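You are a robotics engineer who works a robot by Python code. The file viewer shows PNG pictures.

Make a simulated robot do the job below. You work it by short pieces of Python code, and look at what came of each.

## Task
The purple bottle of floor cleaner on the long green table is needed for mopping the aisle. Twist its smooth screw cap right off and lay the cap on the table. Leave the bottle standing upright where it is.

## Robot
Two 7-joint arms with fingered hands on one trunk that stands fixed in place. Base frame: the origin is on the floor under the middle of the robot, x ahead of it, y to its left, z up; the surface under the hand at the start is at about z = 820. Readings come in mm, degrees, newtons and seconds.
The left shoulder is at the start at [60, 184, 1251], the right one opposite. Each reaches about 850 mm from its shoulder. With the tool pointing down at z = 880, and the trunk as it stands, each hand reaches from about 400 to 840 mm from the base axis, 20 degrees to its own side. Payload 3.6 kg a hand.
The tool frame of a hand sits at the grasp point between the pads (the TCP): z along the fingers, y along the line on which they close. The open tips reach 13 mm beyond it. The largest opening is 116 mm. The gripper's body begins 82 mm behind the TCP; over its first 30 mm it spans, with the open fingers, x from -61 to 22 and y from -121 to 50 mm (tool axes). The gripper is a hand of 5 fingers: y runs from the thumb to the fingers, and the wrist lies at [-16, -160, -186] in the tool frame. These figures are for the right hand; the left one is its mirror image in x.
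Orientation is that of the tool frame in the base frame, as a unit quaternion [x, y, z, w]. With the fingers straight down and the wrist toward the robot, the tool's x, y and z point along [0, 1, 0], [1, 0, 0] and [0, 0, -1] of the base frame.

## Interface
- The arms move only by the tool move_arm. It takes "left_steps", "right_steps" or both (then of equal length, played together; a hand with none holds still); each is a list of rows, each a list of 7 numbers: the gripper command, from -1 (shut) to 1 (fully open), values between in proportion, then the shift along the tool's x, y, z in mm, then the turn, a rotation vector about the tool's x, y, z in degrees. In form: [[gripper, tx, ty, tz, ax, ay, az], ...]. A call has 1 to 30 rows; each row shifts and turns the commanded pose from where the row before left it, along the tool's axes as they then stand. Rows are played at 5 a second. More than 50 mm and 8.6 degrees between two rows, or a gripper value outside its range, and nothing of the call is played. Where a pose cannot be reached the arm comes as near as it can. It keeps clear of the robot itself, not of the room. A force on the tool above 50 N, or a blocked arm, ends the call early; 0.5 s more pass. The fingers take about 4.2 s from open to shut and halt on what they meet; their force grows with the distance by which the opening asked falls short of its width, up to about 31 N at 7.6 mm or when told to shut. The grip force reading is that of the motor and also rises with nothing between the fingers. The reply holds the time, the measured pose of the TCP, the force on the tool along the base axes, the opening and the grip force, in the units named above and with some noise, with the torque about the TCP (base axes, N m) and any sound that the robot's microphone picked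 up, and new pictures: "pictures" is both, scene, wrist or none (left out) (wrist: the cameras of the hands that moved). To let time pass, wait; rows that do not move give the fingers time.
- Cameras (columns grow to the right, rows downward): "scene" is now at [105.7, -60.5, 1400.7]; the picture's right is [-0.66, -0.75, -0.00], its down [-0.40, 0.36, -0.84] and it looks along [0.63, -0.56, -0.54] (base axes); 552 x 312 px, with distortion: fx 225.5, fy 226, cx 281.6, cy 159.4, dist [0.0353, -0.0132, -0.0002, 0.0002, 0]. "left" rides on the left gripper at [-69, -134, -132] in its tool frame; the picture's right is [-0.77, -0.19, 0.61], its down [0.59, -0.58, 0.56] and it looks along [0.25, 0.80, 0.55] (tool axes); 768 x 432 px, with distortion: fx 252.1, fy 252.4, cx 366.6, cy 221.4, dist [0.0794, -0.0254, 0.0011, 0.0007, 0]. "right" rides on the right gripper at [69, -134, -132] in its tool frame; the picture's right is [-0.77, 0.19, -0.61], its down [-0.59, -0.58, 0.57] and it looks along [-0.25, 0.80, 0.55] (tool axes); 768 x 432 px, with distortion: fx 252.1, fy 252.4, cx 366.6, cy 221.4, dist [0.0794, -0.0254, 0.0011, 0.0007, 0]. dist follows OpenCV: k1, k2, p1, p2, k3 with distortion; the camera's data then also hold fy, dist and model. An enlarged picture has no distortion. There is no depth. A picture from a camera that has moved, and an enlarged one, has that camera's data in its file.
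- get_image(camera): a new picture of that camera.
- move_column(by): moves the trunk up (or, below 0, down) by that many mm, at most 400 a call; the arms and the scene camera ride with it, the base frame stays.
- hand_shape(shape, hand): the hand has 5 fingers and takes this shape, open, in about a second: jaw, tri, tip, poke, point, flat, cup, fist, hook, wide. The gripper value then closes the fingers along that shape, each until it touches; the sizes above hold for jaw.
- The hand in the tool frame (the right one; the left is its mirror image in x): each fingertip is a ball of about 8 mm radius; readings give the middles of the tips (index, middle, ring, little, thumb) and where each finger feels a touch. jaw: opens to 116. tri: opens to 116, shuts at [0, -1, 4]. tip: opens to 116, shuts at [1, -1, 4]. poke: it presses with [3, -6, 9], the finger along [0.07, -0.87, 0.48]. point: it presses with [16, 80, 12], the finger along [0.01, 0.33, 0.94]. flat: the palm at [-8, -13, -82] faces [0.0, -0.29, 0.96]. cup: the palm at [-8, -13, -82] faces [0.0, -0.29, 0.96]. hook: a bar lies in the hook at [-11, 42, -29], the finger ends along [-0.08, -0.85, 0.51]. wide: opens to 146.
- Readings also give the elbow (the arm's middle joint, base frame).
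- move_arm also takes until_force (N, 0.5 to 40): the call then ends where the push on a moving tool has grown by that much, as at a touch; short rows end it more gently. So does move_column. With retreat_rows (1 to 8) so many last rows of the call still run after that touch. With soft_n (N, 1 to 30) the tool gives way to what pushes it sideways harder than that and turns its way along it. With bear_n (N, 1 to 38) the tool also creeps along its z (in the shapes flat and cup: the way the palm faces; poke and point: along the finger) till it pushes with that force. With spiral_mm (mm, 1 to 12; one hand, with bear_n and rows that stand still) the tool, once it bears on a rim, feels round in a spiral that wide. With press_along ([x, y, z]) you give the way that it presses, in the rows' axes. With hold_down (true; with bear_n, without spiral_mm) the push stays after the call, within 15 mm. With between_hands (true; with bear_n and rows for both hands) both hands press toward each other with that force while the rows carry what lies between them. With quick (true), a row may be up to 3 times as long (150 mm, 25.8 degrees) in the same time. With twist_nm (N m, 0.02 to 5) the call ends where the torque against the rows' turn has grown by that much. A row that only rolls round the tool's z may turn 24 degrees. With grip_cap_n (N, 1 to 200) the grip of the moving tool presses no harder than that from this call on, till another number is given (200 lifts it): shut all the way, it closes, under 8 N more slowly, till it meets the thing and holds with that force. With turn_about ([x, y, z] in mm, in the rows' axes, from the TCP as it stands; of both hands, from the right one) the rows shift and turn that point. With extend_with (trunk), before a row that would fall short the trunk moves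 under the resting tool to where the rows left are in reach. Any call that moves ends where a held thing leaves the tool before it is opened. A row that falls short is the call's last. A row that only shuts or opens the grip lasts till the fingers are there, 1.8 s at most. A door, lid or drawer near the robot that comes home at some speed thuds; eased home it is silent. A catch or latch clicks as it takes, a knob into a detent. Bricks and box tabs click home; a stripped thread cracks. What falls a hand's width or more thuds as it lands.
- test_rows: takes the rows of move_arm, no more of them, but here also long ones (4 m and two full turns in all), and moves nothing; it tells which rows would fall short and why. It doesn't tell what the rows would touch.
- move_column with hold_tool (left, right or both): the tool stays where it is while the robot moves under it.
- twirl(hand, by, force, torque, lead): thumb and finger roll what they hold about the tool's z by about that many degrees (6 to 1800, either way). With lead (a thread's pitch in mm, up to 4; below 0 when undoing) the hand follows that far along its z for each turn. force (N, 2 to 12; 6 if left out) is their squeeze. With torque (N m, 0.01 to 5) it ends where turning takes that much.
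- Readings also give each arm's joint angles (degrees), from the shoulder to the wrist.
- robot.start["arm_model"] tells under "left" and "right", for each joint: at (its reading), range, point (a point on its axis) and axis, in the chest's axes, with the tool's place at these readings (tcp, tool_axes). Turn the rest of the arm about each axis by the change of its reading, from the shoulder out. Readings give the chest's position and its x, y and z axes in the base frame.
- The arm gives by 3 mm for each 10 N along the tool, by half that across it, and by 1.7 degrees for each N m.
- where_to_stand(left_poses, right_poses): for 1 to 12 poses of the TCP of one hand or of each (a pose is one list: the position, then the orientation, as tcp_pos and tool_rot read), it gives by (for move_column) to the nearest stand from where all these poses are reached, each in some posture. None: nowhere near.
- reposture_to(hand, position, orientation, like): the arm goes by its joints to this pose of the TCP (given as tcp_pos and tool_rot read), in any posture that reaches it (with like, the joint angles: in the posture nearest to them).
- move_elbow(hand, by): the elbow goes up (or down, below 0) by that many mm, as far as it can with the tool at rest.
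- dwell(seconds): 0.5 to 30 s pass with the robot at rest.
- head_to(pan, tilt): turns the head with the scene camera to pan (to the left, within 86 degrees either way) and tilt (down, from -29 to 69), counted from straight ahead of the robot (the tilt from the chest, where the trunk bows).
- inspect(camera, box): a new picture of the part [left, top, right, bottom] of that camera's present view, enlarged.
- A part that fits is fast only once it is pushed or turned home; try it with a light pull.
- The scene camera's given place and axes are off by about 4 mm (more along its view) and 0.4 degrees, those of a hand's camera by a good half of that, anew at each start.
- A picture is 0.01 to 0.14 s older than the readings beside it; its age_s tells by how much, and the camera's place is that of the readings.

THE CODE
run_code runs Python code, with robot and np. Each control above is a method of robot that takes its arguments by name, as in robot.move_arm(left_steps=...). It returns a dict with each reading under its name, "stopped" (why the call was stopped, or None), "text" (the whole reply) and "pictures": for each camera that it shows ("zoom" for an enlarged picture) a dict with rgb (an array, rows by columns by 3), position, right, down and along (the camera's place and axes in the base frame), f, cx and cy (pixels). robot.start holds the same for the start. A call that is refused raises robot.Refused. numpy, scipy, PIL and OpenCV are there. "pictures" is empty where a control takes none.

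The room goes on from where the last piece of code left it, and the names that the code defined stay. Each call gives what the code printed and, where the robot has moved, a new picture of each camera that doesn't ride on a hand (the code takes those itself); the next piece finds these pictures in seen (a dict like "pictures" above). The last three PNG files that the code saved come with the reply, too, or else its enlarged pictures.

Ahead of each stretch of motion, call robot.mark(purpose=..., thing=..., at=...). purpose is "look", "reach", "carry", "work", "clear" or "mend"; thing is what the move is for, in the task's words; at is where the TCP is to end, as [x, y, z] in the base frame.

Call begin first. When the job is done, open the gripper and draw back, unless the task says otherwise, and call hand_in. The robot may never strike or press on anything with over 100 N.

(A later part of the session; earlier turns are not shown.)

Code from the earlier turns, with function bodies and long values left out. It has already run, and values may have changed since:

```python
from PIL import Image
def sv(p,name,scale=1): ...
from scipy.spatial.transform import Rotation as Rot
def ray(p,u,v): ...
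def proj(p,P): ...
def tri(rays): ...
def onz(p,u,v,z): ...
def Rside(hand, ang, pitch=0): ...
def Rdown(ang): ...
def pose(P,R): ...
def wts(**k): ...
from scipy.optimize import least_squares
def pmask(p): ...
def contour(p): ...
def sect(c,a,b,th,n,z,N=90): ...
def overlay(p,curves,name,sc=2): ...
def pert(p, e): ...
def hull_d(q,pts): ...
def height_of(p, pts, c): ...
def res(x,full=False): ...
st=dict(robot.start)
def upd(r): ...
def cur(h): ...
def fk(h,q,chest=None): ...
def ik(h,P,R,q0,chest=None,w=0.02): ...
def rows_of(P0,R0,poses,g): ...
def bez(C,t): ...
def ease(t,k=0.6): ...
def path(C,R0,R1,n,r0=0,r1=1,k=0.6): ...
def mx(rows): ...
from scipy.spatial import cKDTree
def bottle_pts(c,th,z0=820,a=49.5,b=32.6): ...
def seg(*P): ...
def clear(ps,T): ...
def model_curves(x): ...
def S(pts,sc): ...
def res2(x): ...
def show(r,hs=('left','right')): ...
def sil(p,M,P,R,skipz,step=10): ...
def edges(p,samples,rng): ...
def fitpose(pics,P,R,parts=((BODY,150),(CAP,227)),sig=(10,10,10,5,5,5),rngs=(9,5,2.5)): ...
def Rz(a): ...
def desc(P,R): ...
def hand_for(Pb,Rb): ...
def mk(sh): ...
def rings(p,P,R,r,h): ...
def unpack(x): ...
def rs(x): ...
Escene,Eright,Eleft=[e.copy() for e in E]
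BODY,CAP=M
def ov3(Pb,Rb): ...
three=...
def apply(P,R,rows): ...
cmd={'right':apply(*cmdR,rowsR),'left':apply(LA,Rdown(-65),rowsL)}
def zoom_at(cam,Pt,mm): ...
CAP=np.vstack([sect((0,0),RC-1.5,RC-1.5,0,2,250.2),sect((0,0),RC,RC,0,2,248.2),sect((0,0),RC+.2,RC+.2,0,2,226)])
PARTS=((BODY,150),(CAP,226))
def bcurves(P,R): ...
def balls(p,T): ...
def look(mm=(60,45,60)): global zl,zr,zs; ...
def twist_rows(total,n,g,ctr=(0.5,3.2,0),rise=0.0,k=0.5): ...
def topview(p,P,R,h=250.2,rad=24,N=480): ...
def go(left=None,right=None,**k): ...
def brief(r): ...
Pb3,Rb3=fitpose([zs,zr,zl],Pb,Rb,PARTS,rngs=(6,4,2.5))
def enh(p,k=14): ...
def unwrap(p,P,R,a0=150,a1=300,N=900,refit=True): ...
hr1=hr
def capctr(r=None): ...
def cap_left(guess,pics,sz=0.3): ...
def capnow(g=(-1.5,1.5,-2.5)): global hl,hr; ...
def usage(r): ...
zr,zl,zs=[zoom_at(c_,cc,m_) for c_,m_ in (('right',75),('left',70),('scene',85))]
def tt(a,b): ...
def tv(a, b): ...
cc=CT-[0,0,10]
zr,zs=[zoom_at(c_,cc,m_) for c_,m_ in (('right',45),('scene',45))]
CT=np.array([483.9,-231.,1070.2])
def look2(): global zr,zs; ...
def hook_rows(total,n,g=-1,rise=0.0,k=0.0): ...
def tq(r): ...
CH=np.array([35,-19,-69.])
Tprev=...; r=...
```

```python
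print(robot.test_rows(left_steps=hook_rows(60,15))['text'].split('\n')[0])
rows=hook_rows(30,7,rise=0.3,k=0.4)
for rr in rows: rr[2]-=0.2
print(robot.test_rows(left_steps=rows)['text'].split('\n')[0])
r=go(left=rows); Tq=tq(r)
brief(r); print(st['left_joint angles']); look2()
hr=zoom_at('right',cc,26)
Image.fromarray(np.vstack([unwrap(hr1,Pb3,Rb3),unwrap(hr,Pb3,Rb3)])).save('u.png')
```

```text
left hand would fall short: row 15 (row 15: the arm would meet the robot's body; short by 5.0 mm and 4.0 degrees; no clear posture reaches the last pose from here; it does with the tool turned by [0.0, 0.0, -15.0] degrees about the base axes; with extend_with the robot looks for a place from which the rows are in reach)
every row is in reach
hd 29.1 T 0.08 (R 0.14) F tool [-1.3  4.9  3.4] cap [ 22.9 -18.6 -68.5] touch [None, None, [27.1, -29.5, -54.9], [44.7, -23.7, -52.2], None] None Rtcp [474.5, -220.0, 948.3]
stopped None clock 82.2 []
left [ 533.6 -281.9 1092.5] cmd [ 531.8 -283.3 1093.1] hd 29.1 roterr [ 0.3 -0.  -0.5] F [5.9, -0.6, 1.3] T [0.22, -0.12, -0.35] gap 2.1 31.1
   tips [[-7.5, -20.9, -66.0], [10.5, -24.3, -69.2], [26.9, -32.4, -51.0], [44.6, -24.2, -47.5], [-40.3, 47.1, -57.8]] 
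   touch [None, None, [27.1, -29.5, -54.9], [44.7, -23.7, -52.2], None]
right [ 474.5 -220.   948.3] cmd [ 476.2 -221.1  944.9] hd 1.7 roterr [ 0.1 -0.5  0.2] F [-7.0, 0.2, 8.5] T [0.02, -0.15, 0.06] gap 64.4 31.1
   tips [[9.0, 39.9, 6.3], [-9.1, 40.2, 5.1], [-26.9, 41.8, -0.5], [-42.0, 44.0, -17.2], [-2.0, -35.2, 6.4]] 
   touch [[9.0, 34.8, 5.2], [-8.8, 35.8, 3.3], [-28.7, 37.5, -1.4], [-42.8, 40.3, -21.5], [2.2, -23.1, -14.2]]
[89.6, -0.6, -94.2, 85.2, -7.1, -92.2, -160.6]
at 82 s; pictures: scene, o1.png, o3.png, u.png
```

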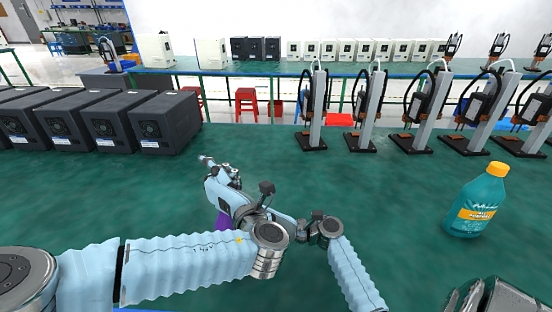

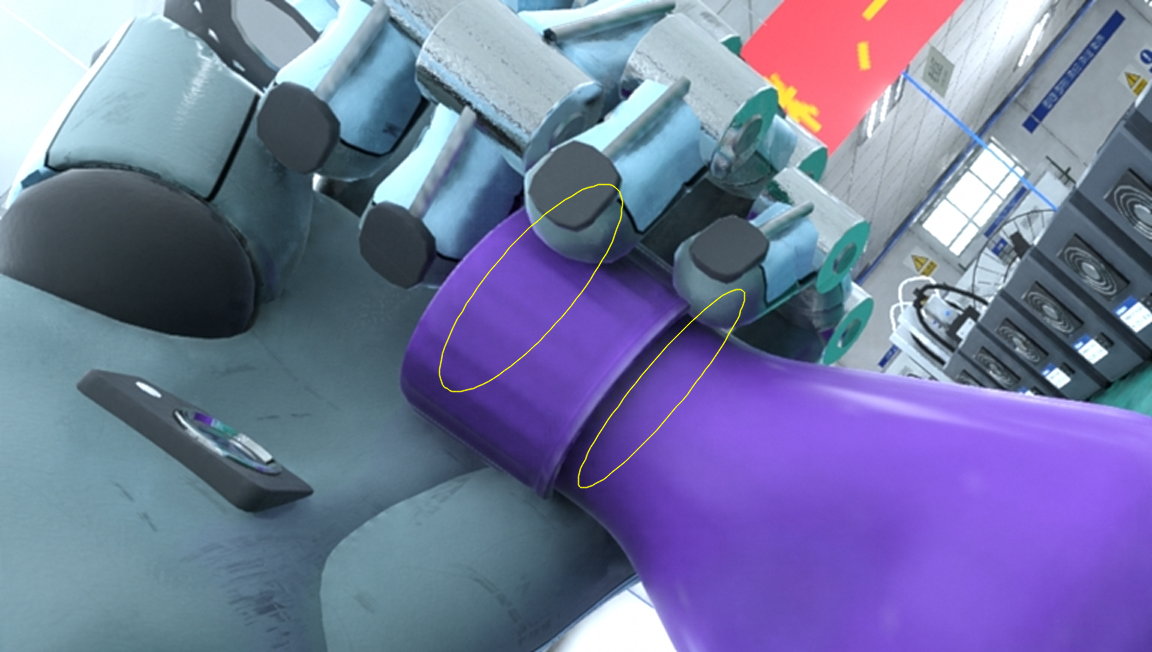

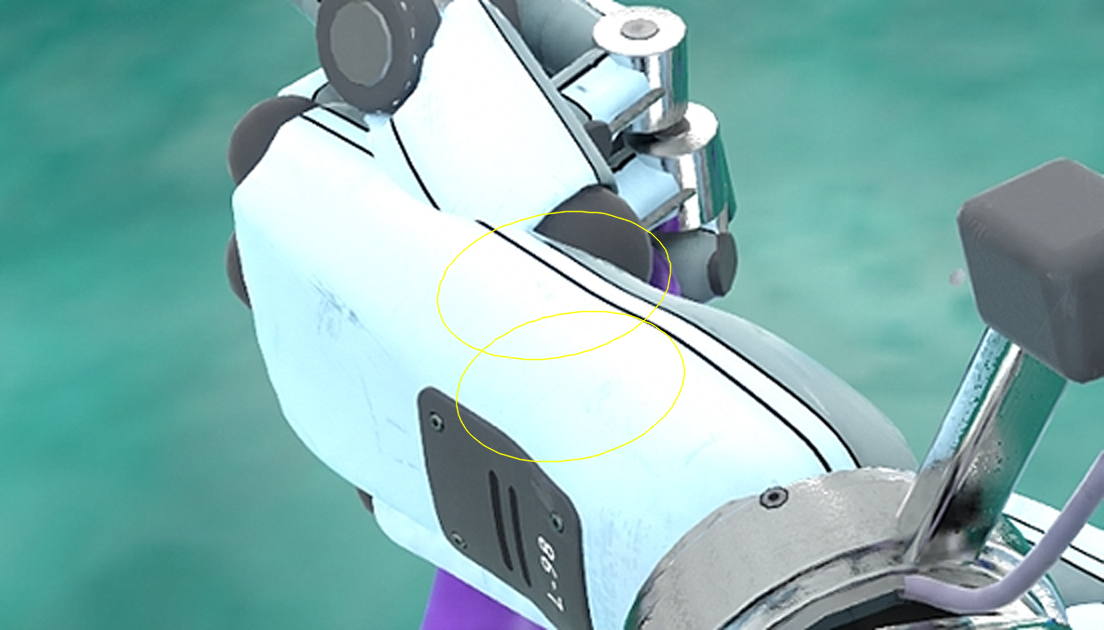

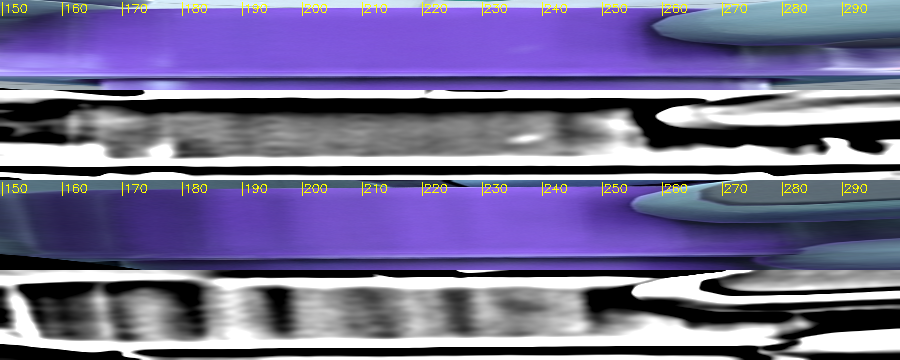

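```python
CT=np.array([482.8,-230.3,1071.])
PL,RL=cmd['left']; h0=np.degrees(np.arctan2(RL[1,1],RL[0,1])); A0=-66
def Rhr(h,roll): # heading of tool y, roll 90 = side-on, 0 = fingers down
    return Rdown(h)@Rot.from_rotvec([0,-np.radians(roll),0]).as_matrix()
print(np.degrees(Rot.from_matrix(Rhr(h0,90)@RL.T).magnitude()))
c_start=RL.T@(CT-PL); print(c_start)
def back_path(n,hend,r0):
    ps=[]
    for i in range(1,n+1):
        t=i/n
        h=h0+(A0-h0)*(1-(1-min(1,ease(t,0.15)/hend))**1.25)
        u=ease(np.clip((t-r0)/(1-r0),0,1),0.25); R=Rhr(h,90*(1-u))
        lift=ease(min(1,t/0.5),0.8)
        c=np.array([c_start[0]+55*lift,c_start[1],c_start[2]+9*min(1,t/0.12)])
        # cap top in the tool frame swings from beside the palm to below the fingertips
        c=bez([c,[70,-5,35],[0,3.5,42]],u)
        ps.append((CT-R@c,R))
    return ps
for n,hend,r0 in [(22,.8,.4),(24,.8,.45),(24,.9,.4),(22,1,.3)]:
    ps=back_path(n,hend,r0); rows=rows_of(PL,RL,ps,1); print(n,hend,r0,mx(rows),robot.test_rows(left_steps=rows+[[1,0,0,40,0,0,0]]+[[1,0,0,0,0,0,-21]]*4)['text'].split('\n')[0])
print(np.array([p for p,_ in back_path(22,.8,.4)]).round())
```

```text
0.292170692718028
[ 22.51012174 -16.38029169 -70.18983187]
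22 0.8 0.4 (np.float64(9.9), np.float64(9.0)) every row is in reach
24 0.8 0.45 (np.float64(9.3), np.float64(8.6)) every row is in reach
24 0.9 0.4 (np.float64(8.6), np.float64(8.1)) every row is in reach
22 1 0.3 (np.float64(9.0), np.float64(8.0)) every row is in reach
[[ 525. -285. 1096.]
 [ 518. -286. 1099.]
 [ 511. -287. 1105.]
 [ 505. -290. 1111.]
 [ 498. -292. 1118.]
 [ 491. -293. 1125.]
 [ 484. -294. 1131.]
 [ 477. -293. 1137.]
 [ 471. -292. 1142.]
 [ 466. -285. 1139.]
 [ 462. -279. 1135.]
 [ 459. -272. 1130.]
 [ 458. -265. 1126.]
 [ 459. -258. 1122.]
 [ 460. -252. 1119.]
 [ 461. -247. 1117.]
 [ 464. -242. 1115.]
 [ 467. -239. 1114.]
 [ 471. -236. 1113.]
 [ 474. -233. 1112.]
 [ 478. -230. 1112.]
 [ 481. -227. 1113.]]
at 82 s; pictures: scene
```

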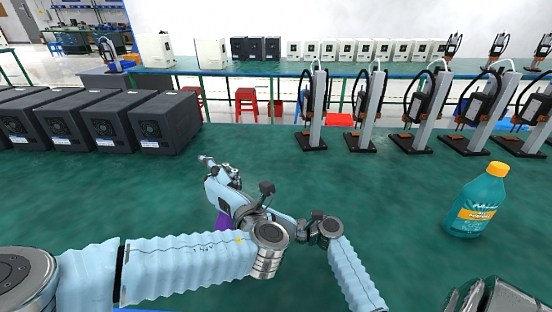

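```python
ps=back_path(24,.9,.4); rows=[[1,0,0,0,0,0,0]]+rows_of(PL,RL,ps,1)
HK=np.vstack([seg([49,16,-24.5],[54.5,35,-35],[57,38,-62],[54,-5,-95],[52,-60,-104]),seg([29,32,-7],[32,54,-21],[34,59,-56])])
T=cKDTree(bottle_pts(CT[:2],104,821)); print([round(T.query(P+HK@R.T)[0].min()-8) for P,R in ps])
robot.mark(purpose='reach',thing='screw cap',at=[481.5,-227.,1068.5])
r=go(left=rows); print(r['stopped'])
if r['stopped'] is None: r=upd(robot.hand_shape(shape='tri',hand='left'))
show(r)
three([340,220,560,410])
Pb,Rb=fitpose([zs,zr,zl],np.array([482,-230,821.]),Rz(104),PARTS,rngs=(9,5,2.5)); desc(Pb,Rb)
cc=CT-[0,0,10]
zr,zl,zs=[zoom_at(c_,cc,m_) for c_,m_ in (('right',40),('left',35),('scene',40))]
Pc,Rc=fitpose([zs,zr,zl],Pb,Rb,((CAP,226),),sig=(10,10,10,.01,.01,.01),rngs=(4,2.5)); desc(Pc,Rc)
PL,RL=cur('left'); print('cap top in left tool',RL.T@(Pc+Rc[:,2]*250.2-PL))
overlay(zr,bcurves(Pc,Rc),'o1.png',1.3);overlay(zl,bcurves(Pc,Rc),'o2.png',1.3)
Image.fromarray(np.hstack([topview(zs,Pc,Rc),topview(zl,Pc,Rc)])).save('top.png')
```

```text
[0, 4, 6, 6, 6, 6, 6, 8, 11, 17, 22, 18, 15, 15, 17, 20, 25, 29, 31, 33, 35, 38, 42, 45]
None
stopped: None
clock: 89.5
left_tcp_pos: [481.2, -226.7, 1112.4]
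left_tool_rot: [0.978, 0.209, -0.004, 0.0]
left_ft_force: [-0.9, -0.3, -0.4]
left_ft_torque: [0.03, -0.02, -0.01]
left_finger_gap: 104.2
left_gripper_force: 0.1
left_shape: tri
left_fingertips: [[-9.4, 61.6, 5.0], [8.6, 65.3, 3.9], [26.9, -24.4, -46.3], [37.9, -27.1, -54.9], [-7.7, -60.4, 5.6]]
left_joint angles: [114.3, 32.2, -92.6, 93.2, -86.3, 29.1, -153.7]
left_elbow: [353.3, 198.6, 1364.6]
right_tcp_pos: [476.2, -221.8, 947.8]
right_tool_rot: [0.487, 0.515, 0.498, -0.5]
right_ft_force: [-0.4, -0.9, 7.3]
right_ft_torque: [0.04, -0.1, -0.03]
right_finger_gap: 62.9
right_gripper_force: 31.1
right_shape: jaw
right_fingertips: [[8.7, 41.6, 5.8], [-9.1, 40.3, 4.6], [-26.9, 41.8, -0.5], [-42.8, 45.4, -16.6], [-0.3, -35.2, 6.5]]
right_touch: [[8.6, 37.3, 3.7], [-8.7, 35.7, 3.6], [-27.8, 36.7, -2.3], [-42.8, 40.0, -20.9], [2.0, -21.2, -14.1]]
right_joint angles: [2.7, 14.9, 26.5, 91.1, 102.4, -68.2, 5.3]
right_elbow: [62.1, -284.0, 926.5]
chest position: [20.0, -0.5, 1224.7]
pts [83, 32, 54, 32, 46, 36] med 0.82
base [ 482.3 -230.2  820.8] axis [ 0.007  -0.0026  1.    ] tilt 0.43 yaw 103.6 captop [ 484.  -230.9 1071. ]
pts [32, 31, 36] med 0.44
base [ 481.8 -230.   821.5] axis [ 0.007  -0.0026  1.    ] tilt 0.43 yaw 103.6 captop [ 483.5 -230.6 1071.7]
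cap top in left tool [ 0.84323162  4.59201806 40.64703309]
at 90 s; pictures: scene, o1.png, o2.png, top.png
```

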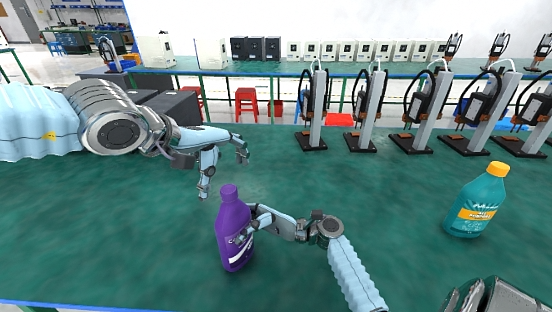

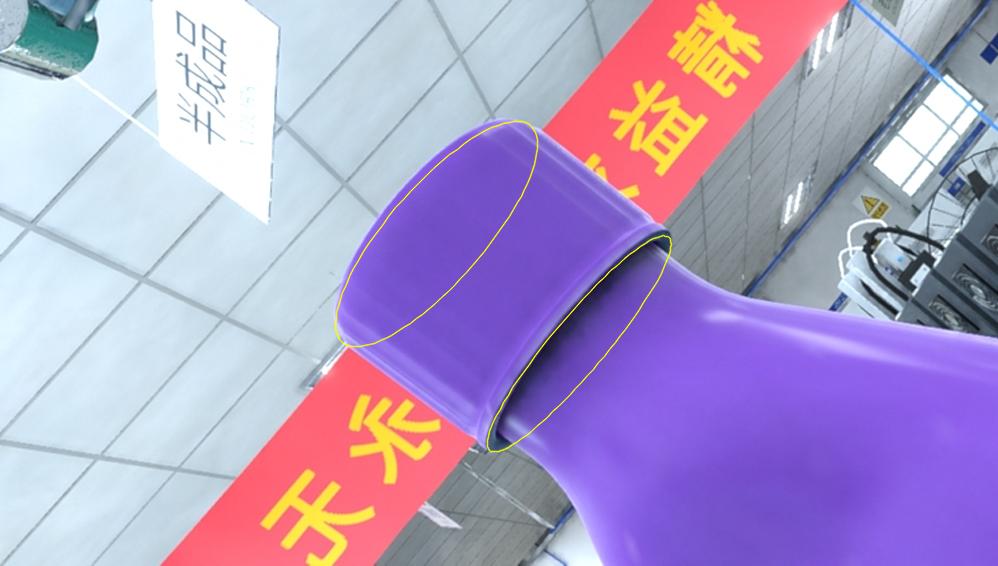

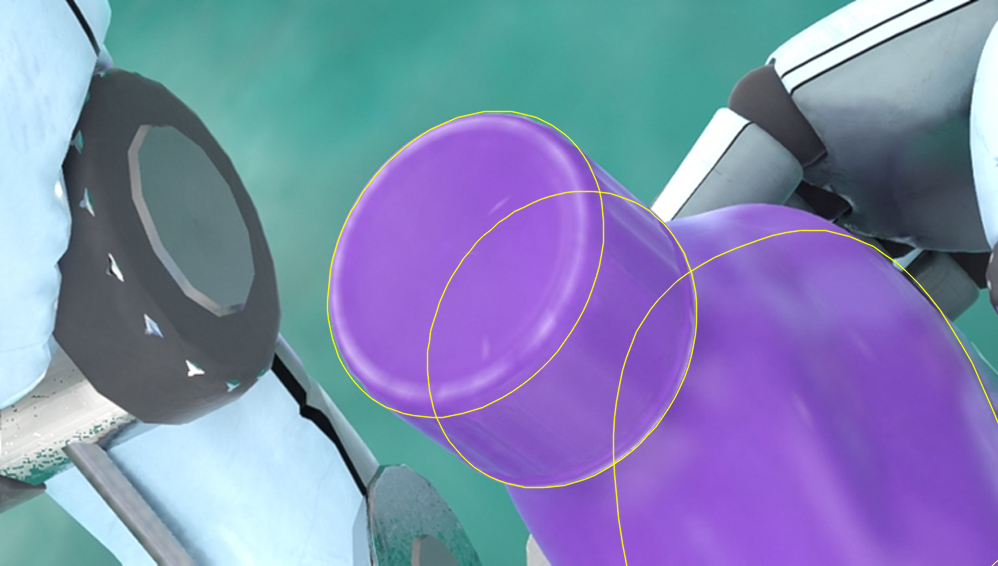

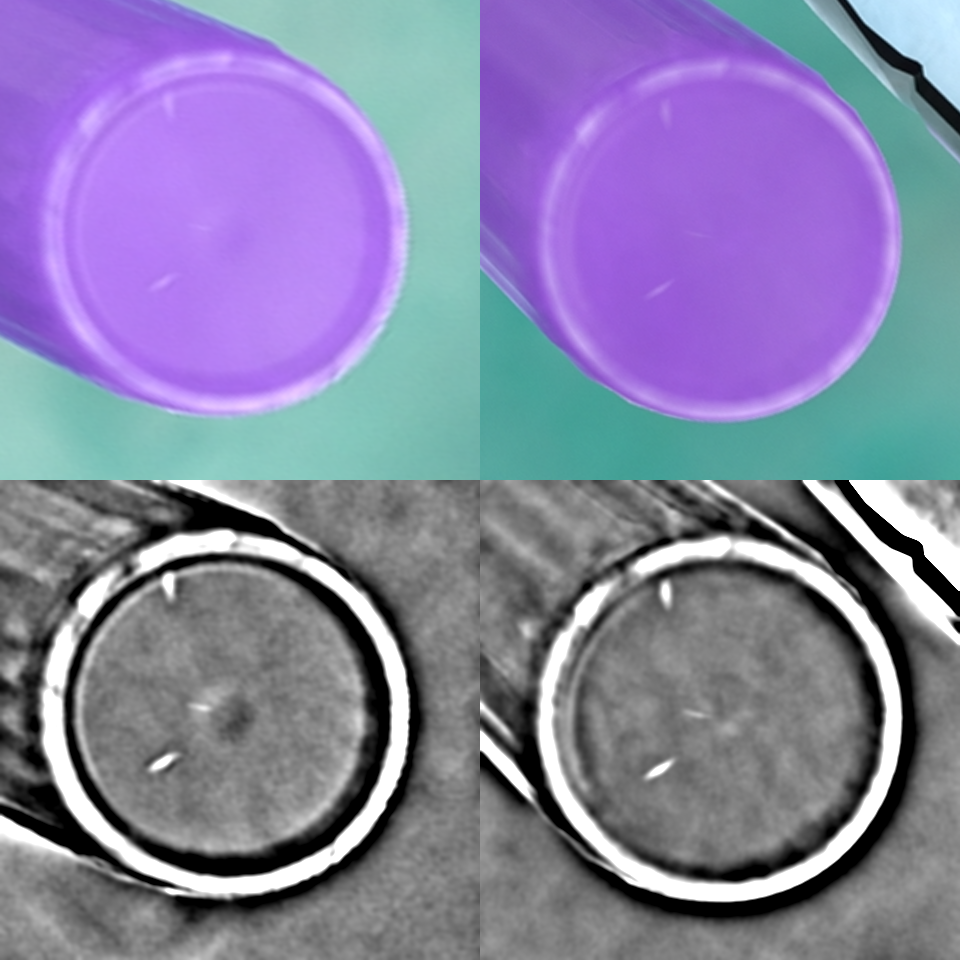

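```python
CT=np.array([483.3,-230.5,1071.6])
d=np.array([0.6,1.0,43.]); fr=np.diff([ease(t) for t in np.linspace(0,1,7)])
rows=[[float(g),*[float(v) for v in d*f],0,0,0] for g,f in zip(np.linspace(0.7,0.0,6),fr)]+[[-1,0,0,0,0,0,0]]*2
r=go(left=rows,grip_cap_n=18); Tq,c=usage(r)
turned=51
if c is not None and abs(c[0])<4:
    robot.mark(purpose='work',thing='screw cap',at=[480.,-231.6,1070.])
    r=go(left=twist_rows(85,8,-1,ctr=(0,3.5,0),rise=0.8),twist_nm=0.5); Tq,c=usage(r); turned+=85
brief(r); print(st['left_joint angles'])
a2,P2=capnow()
```

```text
hd -65.9 T -0.02 (R 0.04) Fx 0.1 Fy 0.4 Fz 0.5 c [1.3 5.9] thumb 5 fingers -8 tips [[-9.1, 27.8, 3.6], [10.2, 29.1, 4.2], [0.2, -21.5, 4.7]] th [ -1.5 -13.6  -1.7] None
hd 19.4 T 0.07 (R 0.04) Fx 2.6 Fy 1.4 Fz 1.4 c [2.8 5.3] thumb 11 fingers -6 tips [[-9.5, 28.9, 4.3], [9.4, 27.9, 5.0], [0.2, -21.5, 4.7]] th [ -1.4 -14.2  -2.5] None
stopped None clock 96.0 []
left [ 481.2 -230.6 1071.5] cmd [ 480.4 -232.1 1070.8] hd 19.4 roterr [-0.3  0.2  0.4] F [-0.5, -2.9, 1.4] T [0.02, -0.06, -0.07] gap 32.5 17.6
   tips [[-9.5, 28.9, 4.3], [9.4, 27.9, 5.0], [27.0, -25.4, -65.1], [38.7, -27.2, -72.5], [0.2, -21.5, 4.7]] 
   touch [[-7.5, 22.0, 3.6], [7.0, 24.8, 4.1], None, None, [-1.4, -14.2, -2.5]]
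right [ 475.6 -218.8  947.3] cmd [ 476.2 -221.1  944.9] hd 1.8 roterr [-0.2 -0.2  0.3] F [-1.0, 2.0, 8.6] T [-0.05, -0.03, 0.04] gap 63.4 31.1
   tips [[8.7, 41.6, 5.8], [-9.1, 40.3, 4.6], [-27.6, 43.2, -0.2], [-41.7, 44.7, -17.6], [-0.2, -34.0, 6.0]] 
   touch [[8.1, 36.9, 4.3], [-9.3, 35.7, 2.5], [-28.6, 38.1, -1.9], [-43.3, 40.3, -21.5], [1.8, -21.6, -14.1]]
[119.2, -3.0, -87.8, 70.8, -109.7, 95.0, -63.2]
cap in tool [-1.1  3.3 -2.3] world [ 483.2 -230.4  823.6] tcp [ 481.2 -230.6 1071.5]
at 96 s; pictures: scene, e.png
```

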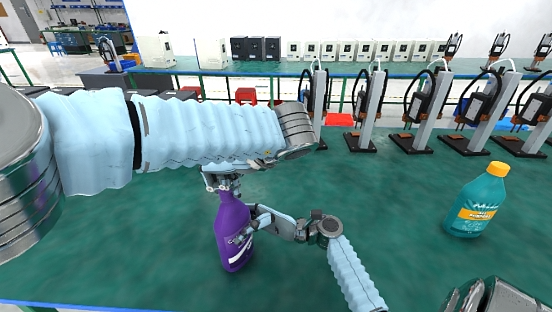

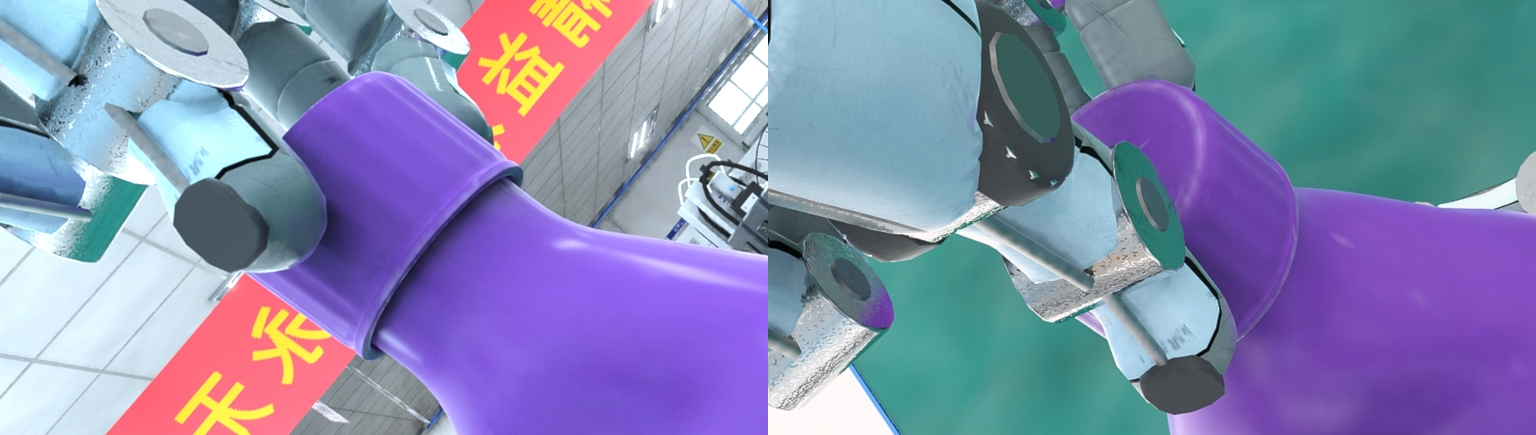

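```python
def stroke(dz=0.0):
    global turned
    rows=[[0.0,0,0,0,0,0,0]]+twist_rows(-85,6,0.0,ctr=(0,3.5,0),rise=dz)+[[0.0,0,0,0,0,0,0]]+[[-1,0,0,0,0,0,0]]*2
    r=go(left=rows); Tq,c=usage(r)
    if r['stopped'] or c is None or abs(c[0])>5: return False
    r=go(left=twist_rows(85,7,-1,ctr=(0,3.5,0),rise=0.8),twist_nm=0.5); Tq,c=usage(r); turned+=85
    print('turned',turned,'tcp',r['left_tcp_pos'],'right F',r['right_ft_force'],[l for l in r['text'].split('\n') if not l.startswith(('left','right','chest','trunk','head','clock'))])
    return r['stopped'] is None and c is not None
ok=stroke(-0.5) and stroke()
print(ok); a2,P2=capnow()
```

```text
hd -65.8 T 0.01 (R -0.02) Fx 0.1 Fy 0.5 Fz -0.2 c [2.5 5.4] thumb 7 fingers -7 tips [[-9.5, 28.9, 4.3], [9.4, 27.9, 5.0], [0.2, -21.5, 4.7]] th [ -0.3 -14.5  -3. ] None
hd 19.3 T 0.07 (R 0.04) Fx 3.5 Fy -0.4 Fz 0.7 c [2.5 5.8] thumb 7 fingers -2 tips [[-9.5, 28.9, 4.3], [9.0, 29.3, 3.7], [0.2, -21.5, 4.7]] th [ -0.9 -13.4  -3.2] None
turned 221 tcp [480.3, -231.1, 1070.7] right F [-1.4, 3.7, 8.5] []
hd -66.0 T -0.01 (R 0.06) Fx 0.2 Fy -1.5 Fz 0.3 c [2.5 3.9] thumb 7 fingers -9 tips [[-10.6, 25.0, 5.7], [10.7, 28.9, 5.0], [0.8, -22.1, 4.4]] th [ -0.9 -15.6  -3. ] None
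hd 19.4 T -0.00 (R 0.01) Fx 4.0 Fy -2.5 Fz 0.8 c [0.9 4.1] thumb -1 fingers -1 tips [[-9.3, 26.3, 5.3], [10.7, 28.9, 5.0], [0.8, -22.1, 4.4]] th [ -1.2 -15.7  -3.2] None
turned 306 tcp [480.8, -230.5, 1071.3] right F [-2.6, 2.5, 7.7] []
True
cap in tool [ 1.1  2.  -5.1] world [ 480.8 -228.6  826.2] tcp [ 480.8 -230.5 1071.3]
at 109 s; pictures: scene, e.png
```

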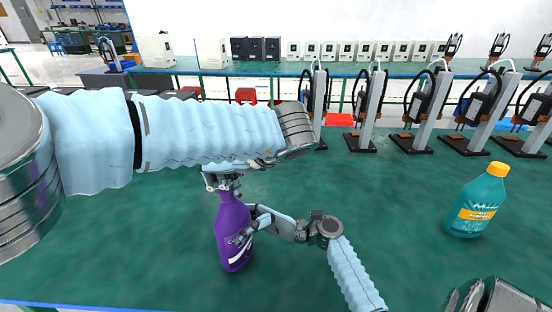

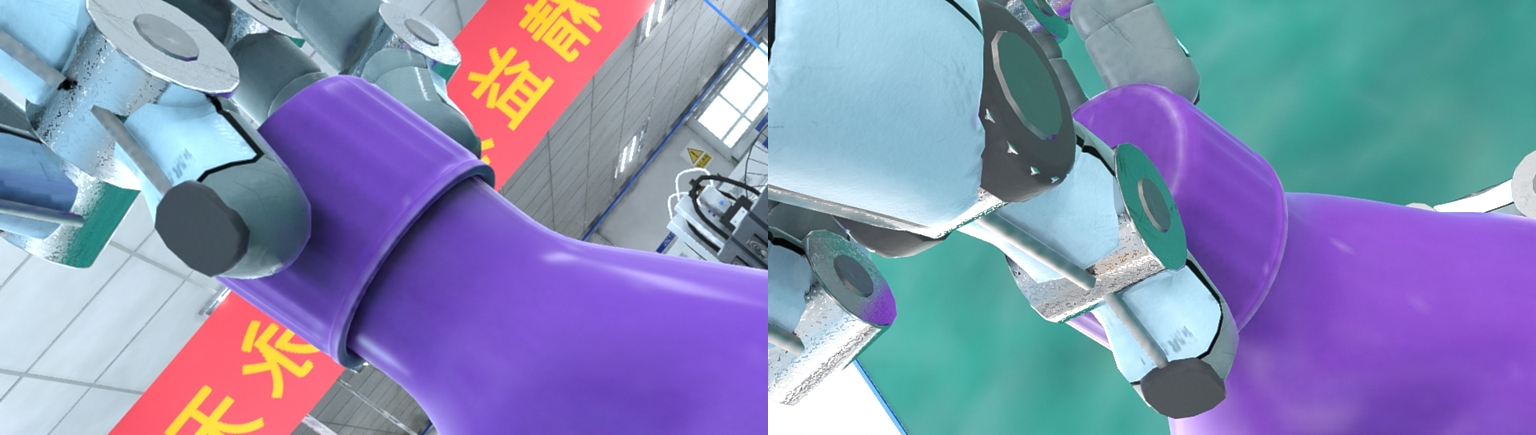

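```python
pre_pull=cmd['left']
r=go(left=[[-1,0,0,-1.5,0,0,0]]*4+[[-1,0,0,-3,0,0,0]]*2+[[-1,0,0,-5,0,0,0]]*4,until_force=3.5); brief(r)
cc=CT+[0,0,0]
a2,P2=capnow()
```

```text
stopped None clock 111.8 []
left [ 480.6 -231.3 1102.5] cmd [ 480.4 -232.1 1103.9] hd 19.2 roterr [-0.1  0.2  0.2] F [-1.0, -0.1, -0.6] T [-0.01, 0.0, -0.01] gap 32.6 17.7
   tips [[-8.8, 24.4, 5.0], [10.7, 28.9, 5.0], [26.6, -25.2, -65.3], [37.3, -26.4, -72.7], [0.8, -22.1, 4.4]] 
   touch [[-7.2, 20.9, 5.0], [8.0, 23.0, 5.3], None, None, [0.4, -15.8, -3.6]]
right [ 476.7 -220.1  948.4] cmd [ 476.2 -221.1  944.9] hd 1.5 roterr [-0.1 -0.2 -0.1] F [-0.1, 1.0, 7.3] T [-0.03, 0.06, 0.03] gap 64.1 30.9
   tips [[8.7, 41.6, 5.8], [-8.3, 41.0, 5.1], [-27.6, 43.2, -0.2], [-43.4, 44.3, -17.1], [-0.9, -32.9, 6.2]] 
   touch [[9.1, 37.1, 3.3], [-8.7, 35.9, 3.3], [-27.8, 38.1, -2.2], [-43.5, 40.0, -21.5], [2.0, -20.9, -12.9]]
cap in tool [-2.3 -3.2 -9.8] world [ 476.9 -234.4  862.2] tcp [ 480.6 -231.3 1102.5]
at 112 s; pictures: scene, e.png
```

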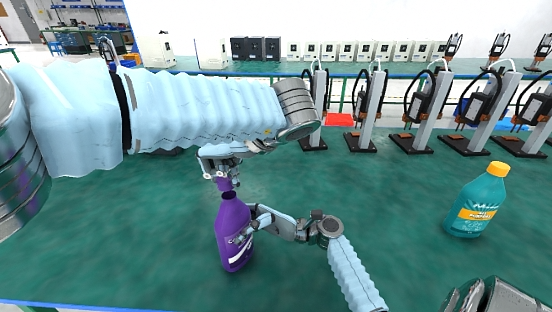

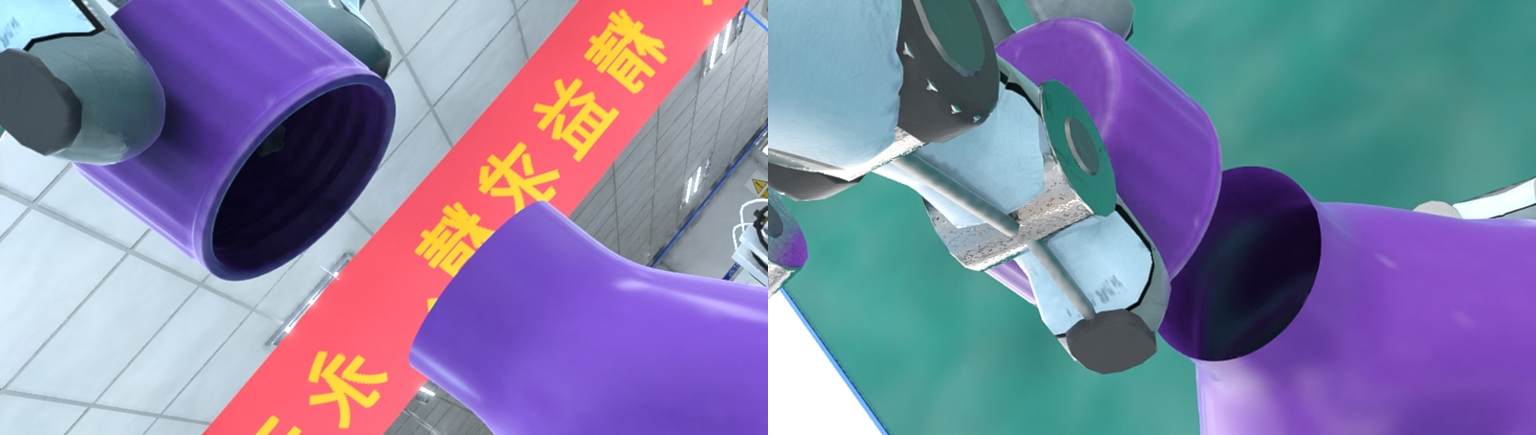

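```python
PL,RL=cur('left'); cc=PL+RL@[0,4,8]
hr=zoom_at('right',cc,35); hl=zoom_at('left',cc,35); hs=zoom_at('scene',cc,40)
CAP0=CAP-[0,0,238]
def fitcap(pics,P,R):
    xx=np.zeros(5)
    def PR(xx): return P+xx[:3],Rot.from_rotvec(np.radians([*xx[3:],0])).as_matrix()@R
    for mm in (6,3,2):
        obs=[]
        for p in pics:
            s=p['f']/((P-p['position'])@p['along']); obs.append((p,s,edges(p,sil(p,CAP0,*PR(xx),999,max(3,1.5*s)),mm*s)))
        def f(xx):
            P1,R1=PR(xx); return np.concatenate([hull_d(proj(p,P1+CAP0@R1.T),e)/s/0.6 for p,s,e in obs if len(e)]+[xx/8])
        xx=least_squares(f,xx,loss='soft_l1').x
    return PR(xx)
Pk,Rk=fitcap([hr,hl,hs],cc,np.eye(3)); print('cap centre in tool',RL.T@(Pk-PL),'axis',RL.T@Rk[:,2])
PL,RL=cmd['left']; D=np.array([615.,-100.,858.]); RD=Rdown(-35)
ps=path([PL,PL+[30,40,25],D+[0,0,270],D+[0,0,70],D],RL,RD,15,0,0.65,k=0.7)
rows=rows_of(PL,RL,ps,-1); print(mx(rows))
HL=np.vstack([seg([0,4,20],[0,-25,-13],[0,-50,-90],[16,-160,-186]),seg([-69,-134,-132],[0,-130,-150]),seg([30,15,-30],[50,-15,-40],[55,-80,-110])])
print([round(T.query(P+HL@R.T)[0].min()) for P,R in ps],[round(T.query(P+np.array([[16,-160,-186],[-69,-134,-132]])@R.T)[0].min()) for P,R in ps])
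t=robot.test_rows(left_steps=rows+[[-1,0,0,20,0,0,0]])['text']; print(t)
if t.startswith('every'):
    robot.mark(purpose='carry',thing='screw cap',at=[615.,-100.,841.])
    r=go(left=rows); print(r['stopped'],r['left_tcp_pos'])
    if r['stopped'] is None:
        r=go(left=[[-1,0,0,4,0,0,0]]*2+[[-1,0,0,2,0,0,0]]*8,until_force=2.0); brief(r)
    PL,RL=cur('left'); cc=PL+RL@[0,4,8]
    sv(zoom_at('left',cc,45),'l.png',1.3); sv(zoom_at('scene',cc,70),'s.png',1.8)
```

```text
cap centre in tool [2.07708072 2.88541728 7.52664862] axis [ 0.0185594   0.00868076 -0.99979007]
(np.float64(38.7), np.float64(6.6))
[16, 19, 26, 42, 61, 82, 102, 117, 123, 130, 125, 113, 106, 103, 102] [211, 208, 202, 194, 183, 170, 156, 142, 134, 131, 125, 113, 106, 103, 102]
every row is in reach
left fingertips at the last pose, as now bent (base frame): [[629.0, -121.0, 832.0], [642.0, -107.0, 832.0], [608.0, -63.0, 902.0], [614.0, -53.0, 909.0], [595.0, -86.0, 833.0]]
None [611.6, -98.0, 856.4]
stopped stopped in row 8 (left hand): the force on the tool changed by as much as was asked; the commanded pose now lies on the row's line, as far along as the tool got clock 117.4 []
left [613.2 -99.7 839.7] cmd [613.2 -99.7 839.7] hd -35.0 roterr [0. 0. 0.] F [-0.4, 0.2, 0.8] T [-0.06, 0.03, 0.0] gap 30.1 14.2
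   tips [[-8.7, 24.4, 4.2], [10.0, 26.5, 4.1], [26.6, -25.2, -65.3], [37.3, -26.4, -72.7], [-0.2, -22.2, 3.6]] 
   touch [[-7.6, 20.8, 5.1], [7.4, 21.9, 3.7], None, None, [-1.7, -15.4, -3.1]]
right [ 477.  -220.2  948.8] cmd [ 477.  -220.2  948.8] hd 1.5 roterr [0. 0. 0.] F [-1.0, 1.1, 3.3] T [-0.03, 0.1, 0.01] gap 45.9 31.0
   tips [[8.7, 41.6, 5.8], [-9.7, 41.2, 4.5], [-27.6, 43.2, -0.2], [-41.8, 44.6, -17.1], [-0.9, -32.9, 6.2]] 
   touch [[9.7, 36.3, 4.1], [-9.2, 35.9, 2.8], [-28.6, 38.2, -2.1], [-42.3, 40.3, -22.0], [2.4, -22.6, -14.0]]
at 117 s; pictures: scene, l.png, s.png
```

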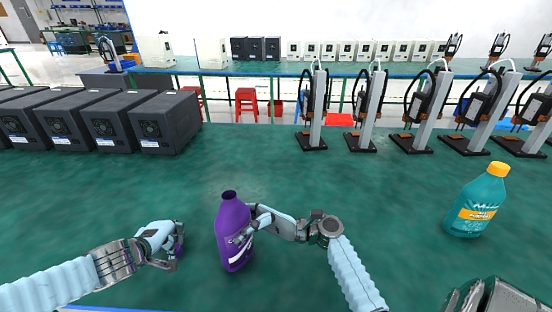

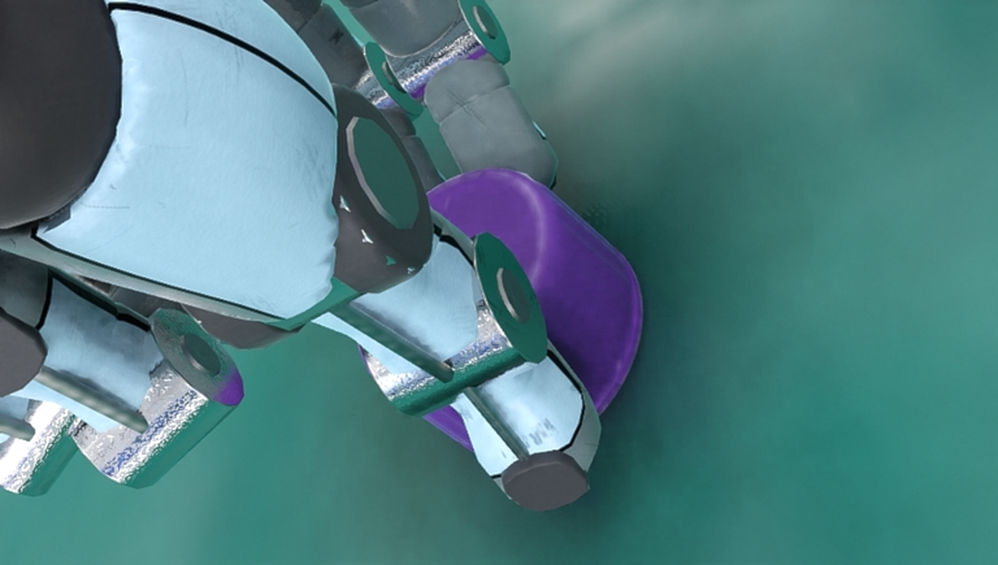

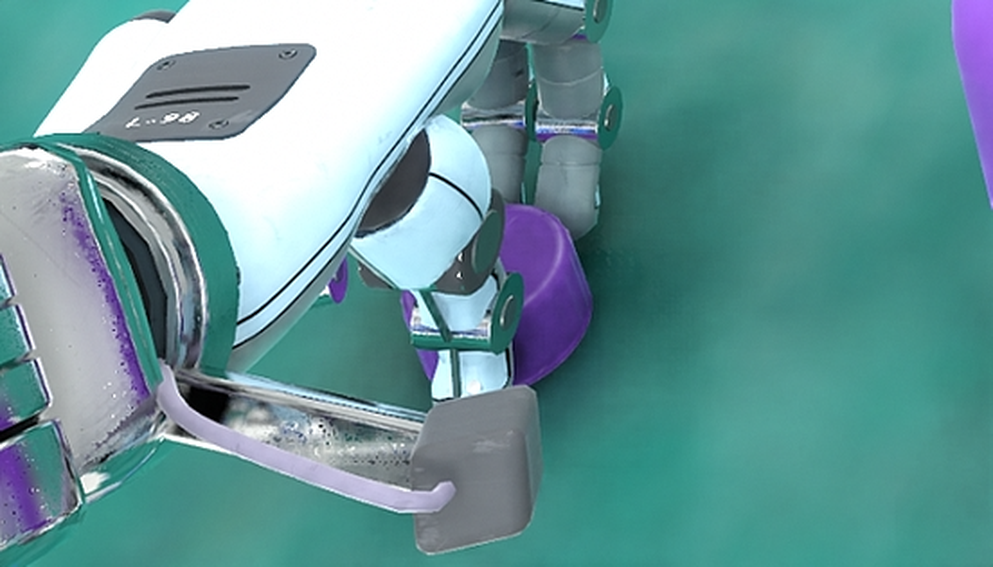

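```python
PL,RL=cmd['left']; E_=np.array([585.,-30.,1010.])
robot.mark(purpose='clear',thing='screw cap',at=[float(v) for v in E_])
rows=[[0.15,0,0,0,0,0,0]]+rows_of(PL,RL,path([PL,PL+[0,0,110],E_],RL,RL,8),np.linspace(0.3,1,8))
r=go(left=rows,grip_cap_n=200); brief(r)
def two(c):
    global zr,zs
    zr=pert(robot.inspect(camera='right',box=[170,100,560,420])['pictures']['zoom'],Eright); zs=zoom_at('scene',np.array(c,float),135)
two([482,-230,935])
Pb,Rb=fitpose([zs,zr],np.array([482.3,-230.2,820.5]),Rz(103.6),((BODY,150),),sig=(3,3,1,1,1,3),rngs=(6,4,2.5)); desc(Pb,Rb)
P,R=cur('right'); inP,inR=R.T@(Pb-P),R.T@Rb; print(inP,'tcp in bottle',Rb.T@(P-Pb))
overlay(zr,bcurves(Pb,Rb)[:2],'o1.png',1.4); overlay(zs,bcurves(Pb,Rb)[:2],'o2.png',2); zr_ref=zr
sv(zoom_at('scene',np.array([616,-101,830.]),70),'s.png',1.5)
```

```text
stopped None clock 120.5 []
left [ 585.7  -31.2 1009.1] cmd [ 585.  -30. 1010.] hd -35.0 roterr [-0.  -0.2  0. ] F [-0.3, 0.8, 0.6] T [0.01, -0.02, -0.04] gap 116.0 0.1
   tips [[-10.1, 65.2, 4.9], [8.5, 66.1, 5.0], [25.6, -27.9, -51.4], [37.5, -28.7, -60.5], [0.1, -67.1, 3.3]] 
   touch None
right [ 477.  -220.3  948.6] cmd [ 477.  -220.2  948.8] hd 1.6 roterr [ 0.  -0.1  0.1] F [-0.1, 1.4, 1.7] T [0.03, 0.07, -0.02] gap 45.8 30.9
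   tips [[8.7, 41.6, 5.8], [-9.7, 41.2, 4.5], [-27.6, 43.2, -0.2], [-41.8, 44.6, -17.1], [-0.9, -32.9, 6.2]] 
   touch [[10.2, 35.6, 3.5], [-9.1, 36.7, 3.3], [-28.0, 38.0, -1.8], [-42.8, 40.1, -20.9], [2.1, -22.5, -13.8]]
pts [81, 51] med 0.67
base [ 484.6 -229.7  818.7] axis [0.0035 0.0012 1.    ] tilt 0.21 yaw 105.0 captop [ 485.5 -229.4 1068.9]
[-130.06474056    4.51134779   -8.7783955 ] tcp in bottle [ 11.00070202   5.42240678 129.86081504]
at 120 s; pictures: scene, o1.png, o2.png, s.png
```

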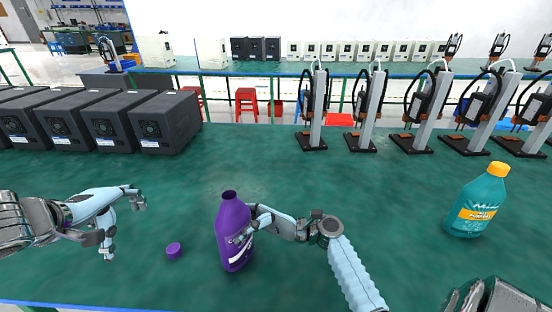

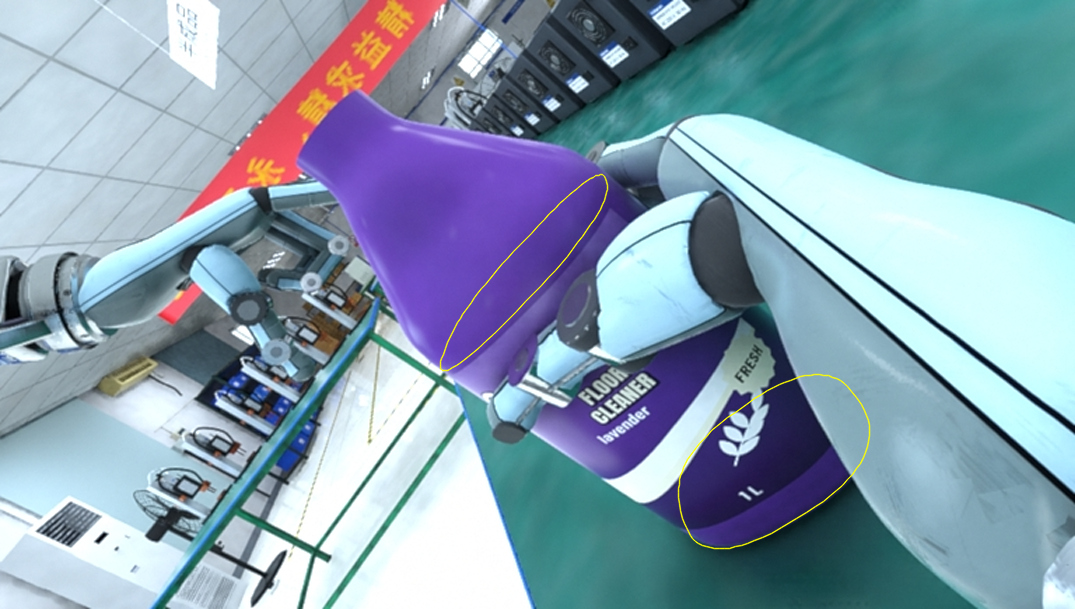

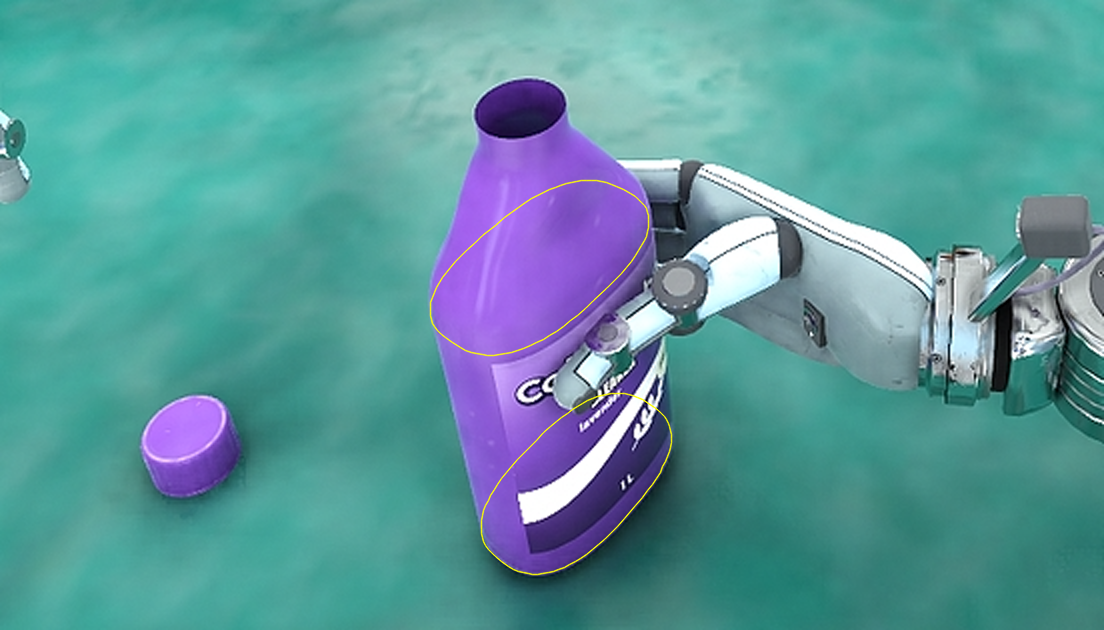

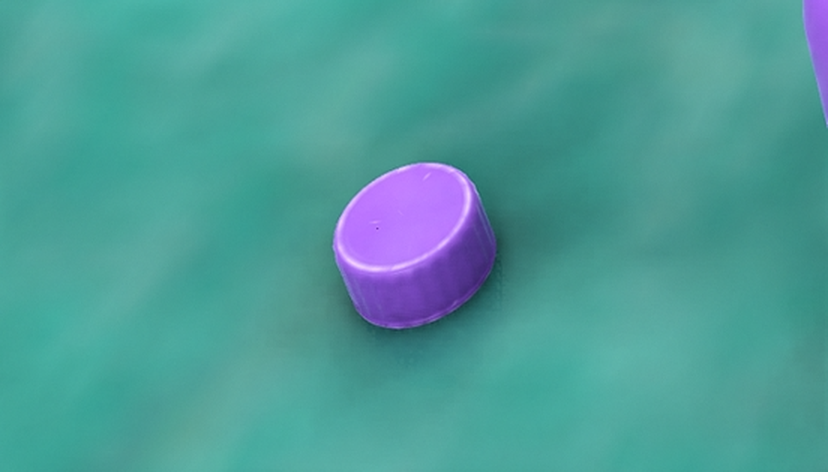

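```python
P,R=cur('right'); Pb=np.array([483.5,-230.,820.3]); Rb=Rz(104.3); inP,inR=R.T@(Pb-P),R.T@Rb
HOMEP=np.array([424.,-637.,820.3]); PH,RH=hand_for(HOMEP,Rz(45.8)); print(PH)
P,R=cmd['right']
robot.mark(purpose='carry',thing='purple bottle of floor cleaner',at=[float(v) for v in PH])
P1=P+[0,-6,28]
r=go(right=rows_of(P,R,path([P,P+[0,0,18],P1],R,R,6),-1)); brief(r)
def inhand():
    global Pb,Rb,inP,inR
    P,R=cur('right'); Pb,Rb=P+R@inP,R@inR
    two(Pb+[0,0,115])
    Pb,Rb=fitpose([zs,zr],Pb,Rb,((BODY,150),),sig=(6,6,6,3,3,3),rngs=(9,5,2.5)); desc(Pb,Rb)
    print('tcp in bottle',Rb.T@(P-Pb),'lowest',(Pb+BODY@Rb.T)[:,2].min())
    overlay(zr,bcurves(Pb,Rb)[:2],'o1.png',1.4); overlay(zs,bcurves(Pb,Rb)[:2],'o2.png',2)
    return R.T@(Pb-P),R.T@Rb
ih=inhand()
```

```text
[ 428.87436892 -626.38960285  948.6       ]
stopped None clock 122.1 []
left [ 587.1  -30.9 1008. ] cmd [ 585.  -30. 1010.] hd -35.0 roterr [ 0. -0. -0.] F [-0.7, 0.4, -0.3] T [0.0, -0.01, -0.01] gap 116.0 0.1
   tips [[-10.1, 65.2, 4.9], [8.5, 66.1, 5.0], [25.6, -27.9, -51.4], [37.5, -28.7, -60.5], [0.1, -67.1, 3.3]] 
   touch None
right [ 477.9 -226.4  975.9] cmd [ 477.  -226.2  976.8] hd 1.7 roterr [0.2 0.2 0.2] F [0.0, 0.1, -9.3] T [0.08, 0.04, -0.01] gap 45.8 31.0
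   tips [[9.0, 39.7, 5.5], [-9.7, 41.2, 4.5], [-27.6, 43.2, -0.2], [-43.0, 45.4, -18.9], [-1.7, -33.9, 5.9]] 
   touch [[9.2, 36.3, 4.5], [-10.1, 35.8, 2.7], [-27.3, 38.4, -1.7], [-44.0, 40.5, -21.5], [1.0, -22.5, -14.9]]
pts [82, 54] med 0.44
base [ 485.7 -236.7  845.5] axis [-0.0085  0.0061  0.9999] tilt 0.6 yaw 105.0 captop [ 483.5 -235.2 1095.7]
tcp in bottle [ 10.88643336   3.97993578 130.5524693 ] lowest 845.0336254674693
at 122 s; pictures: scene, o1.png, o2.png
```

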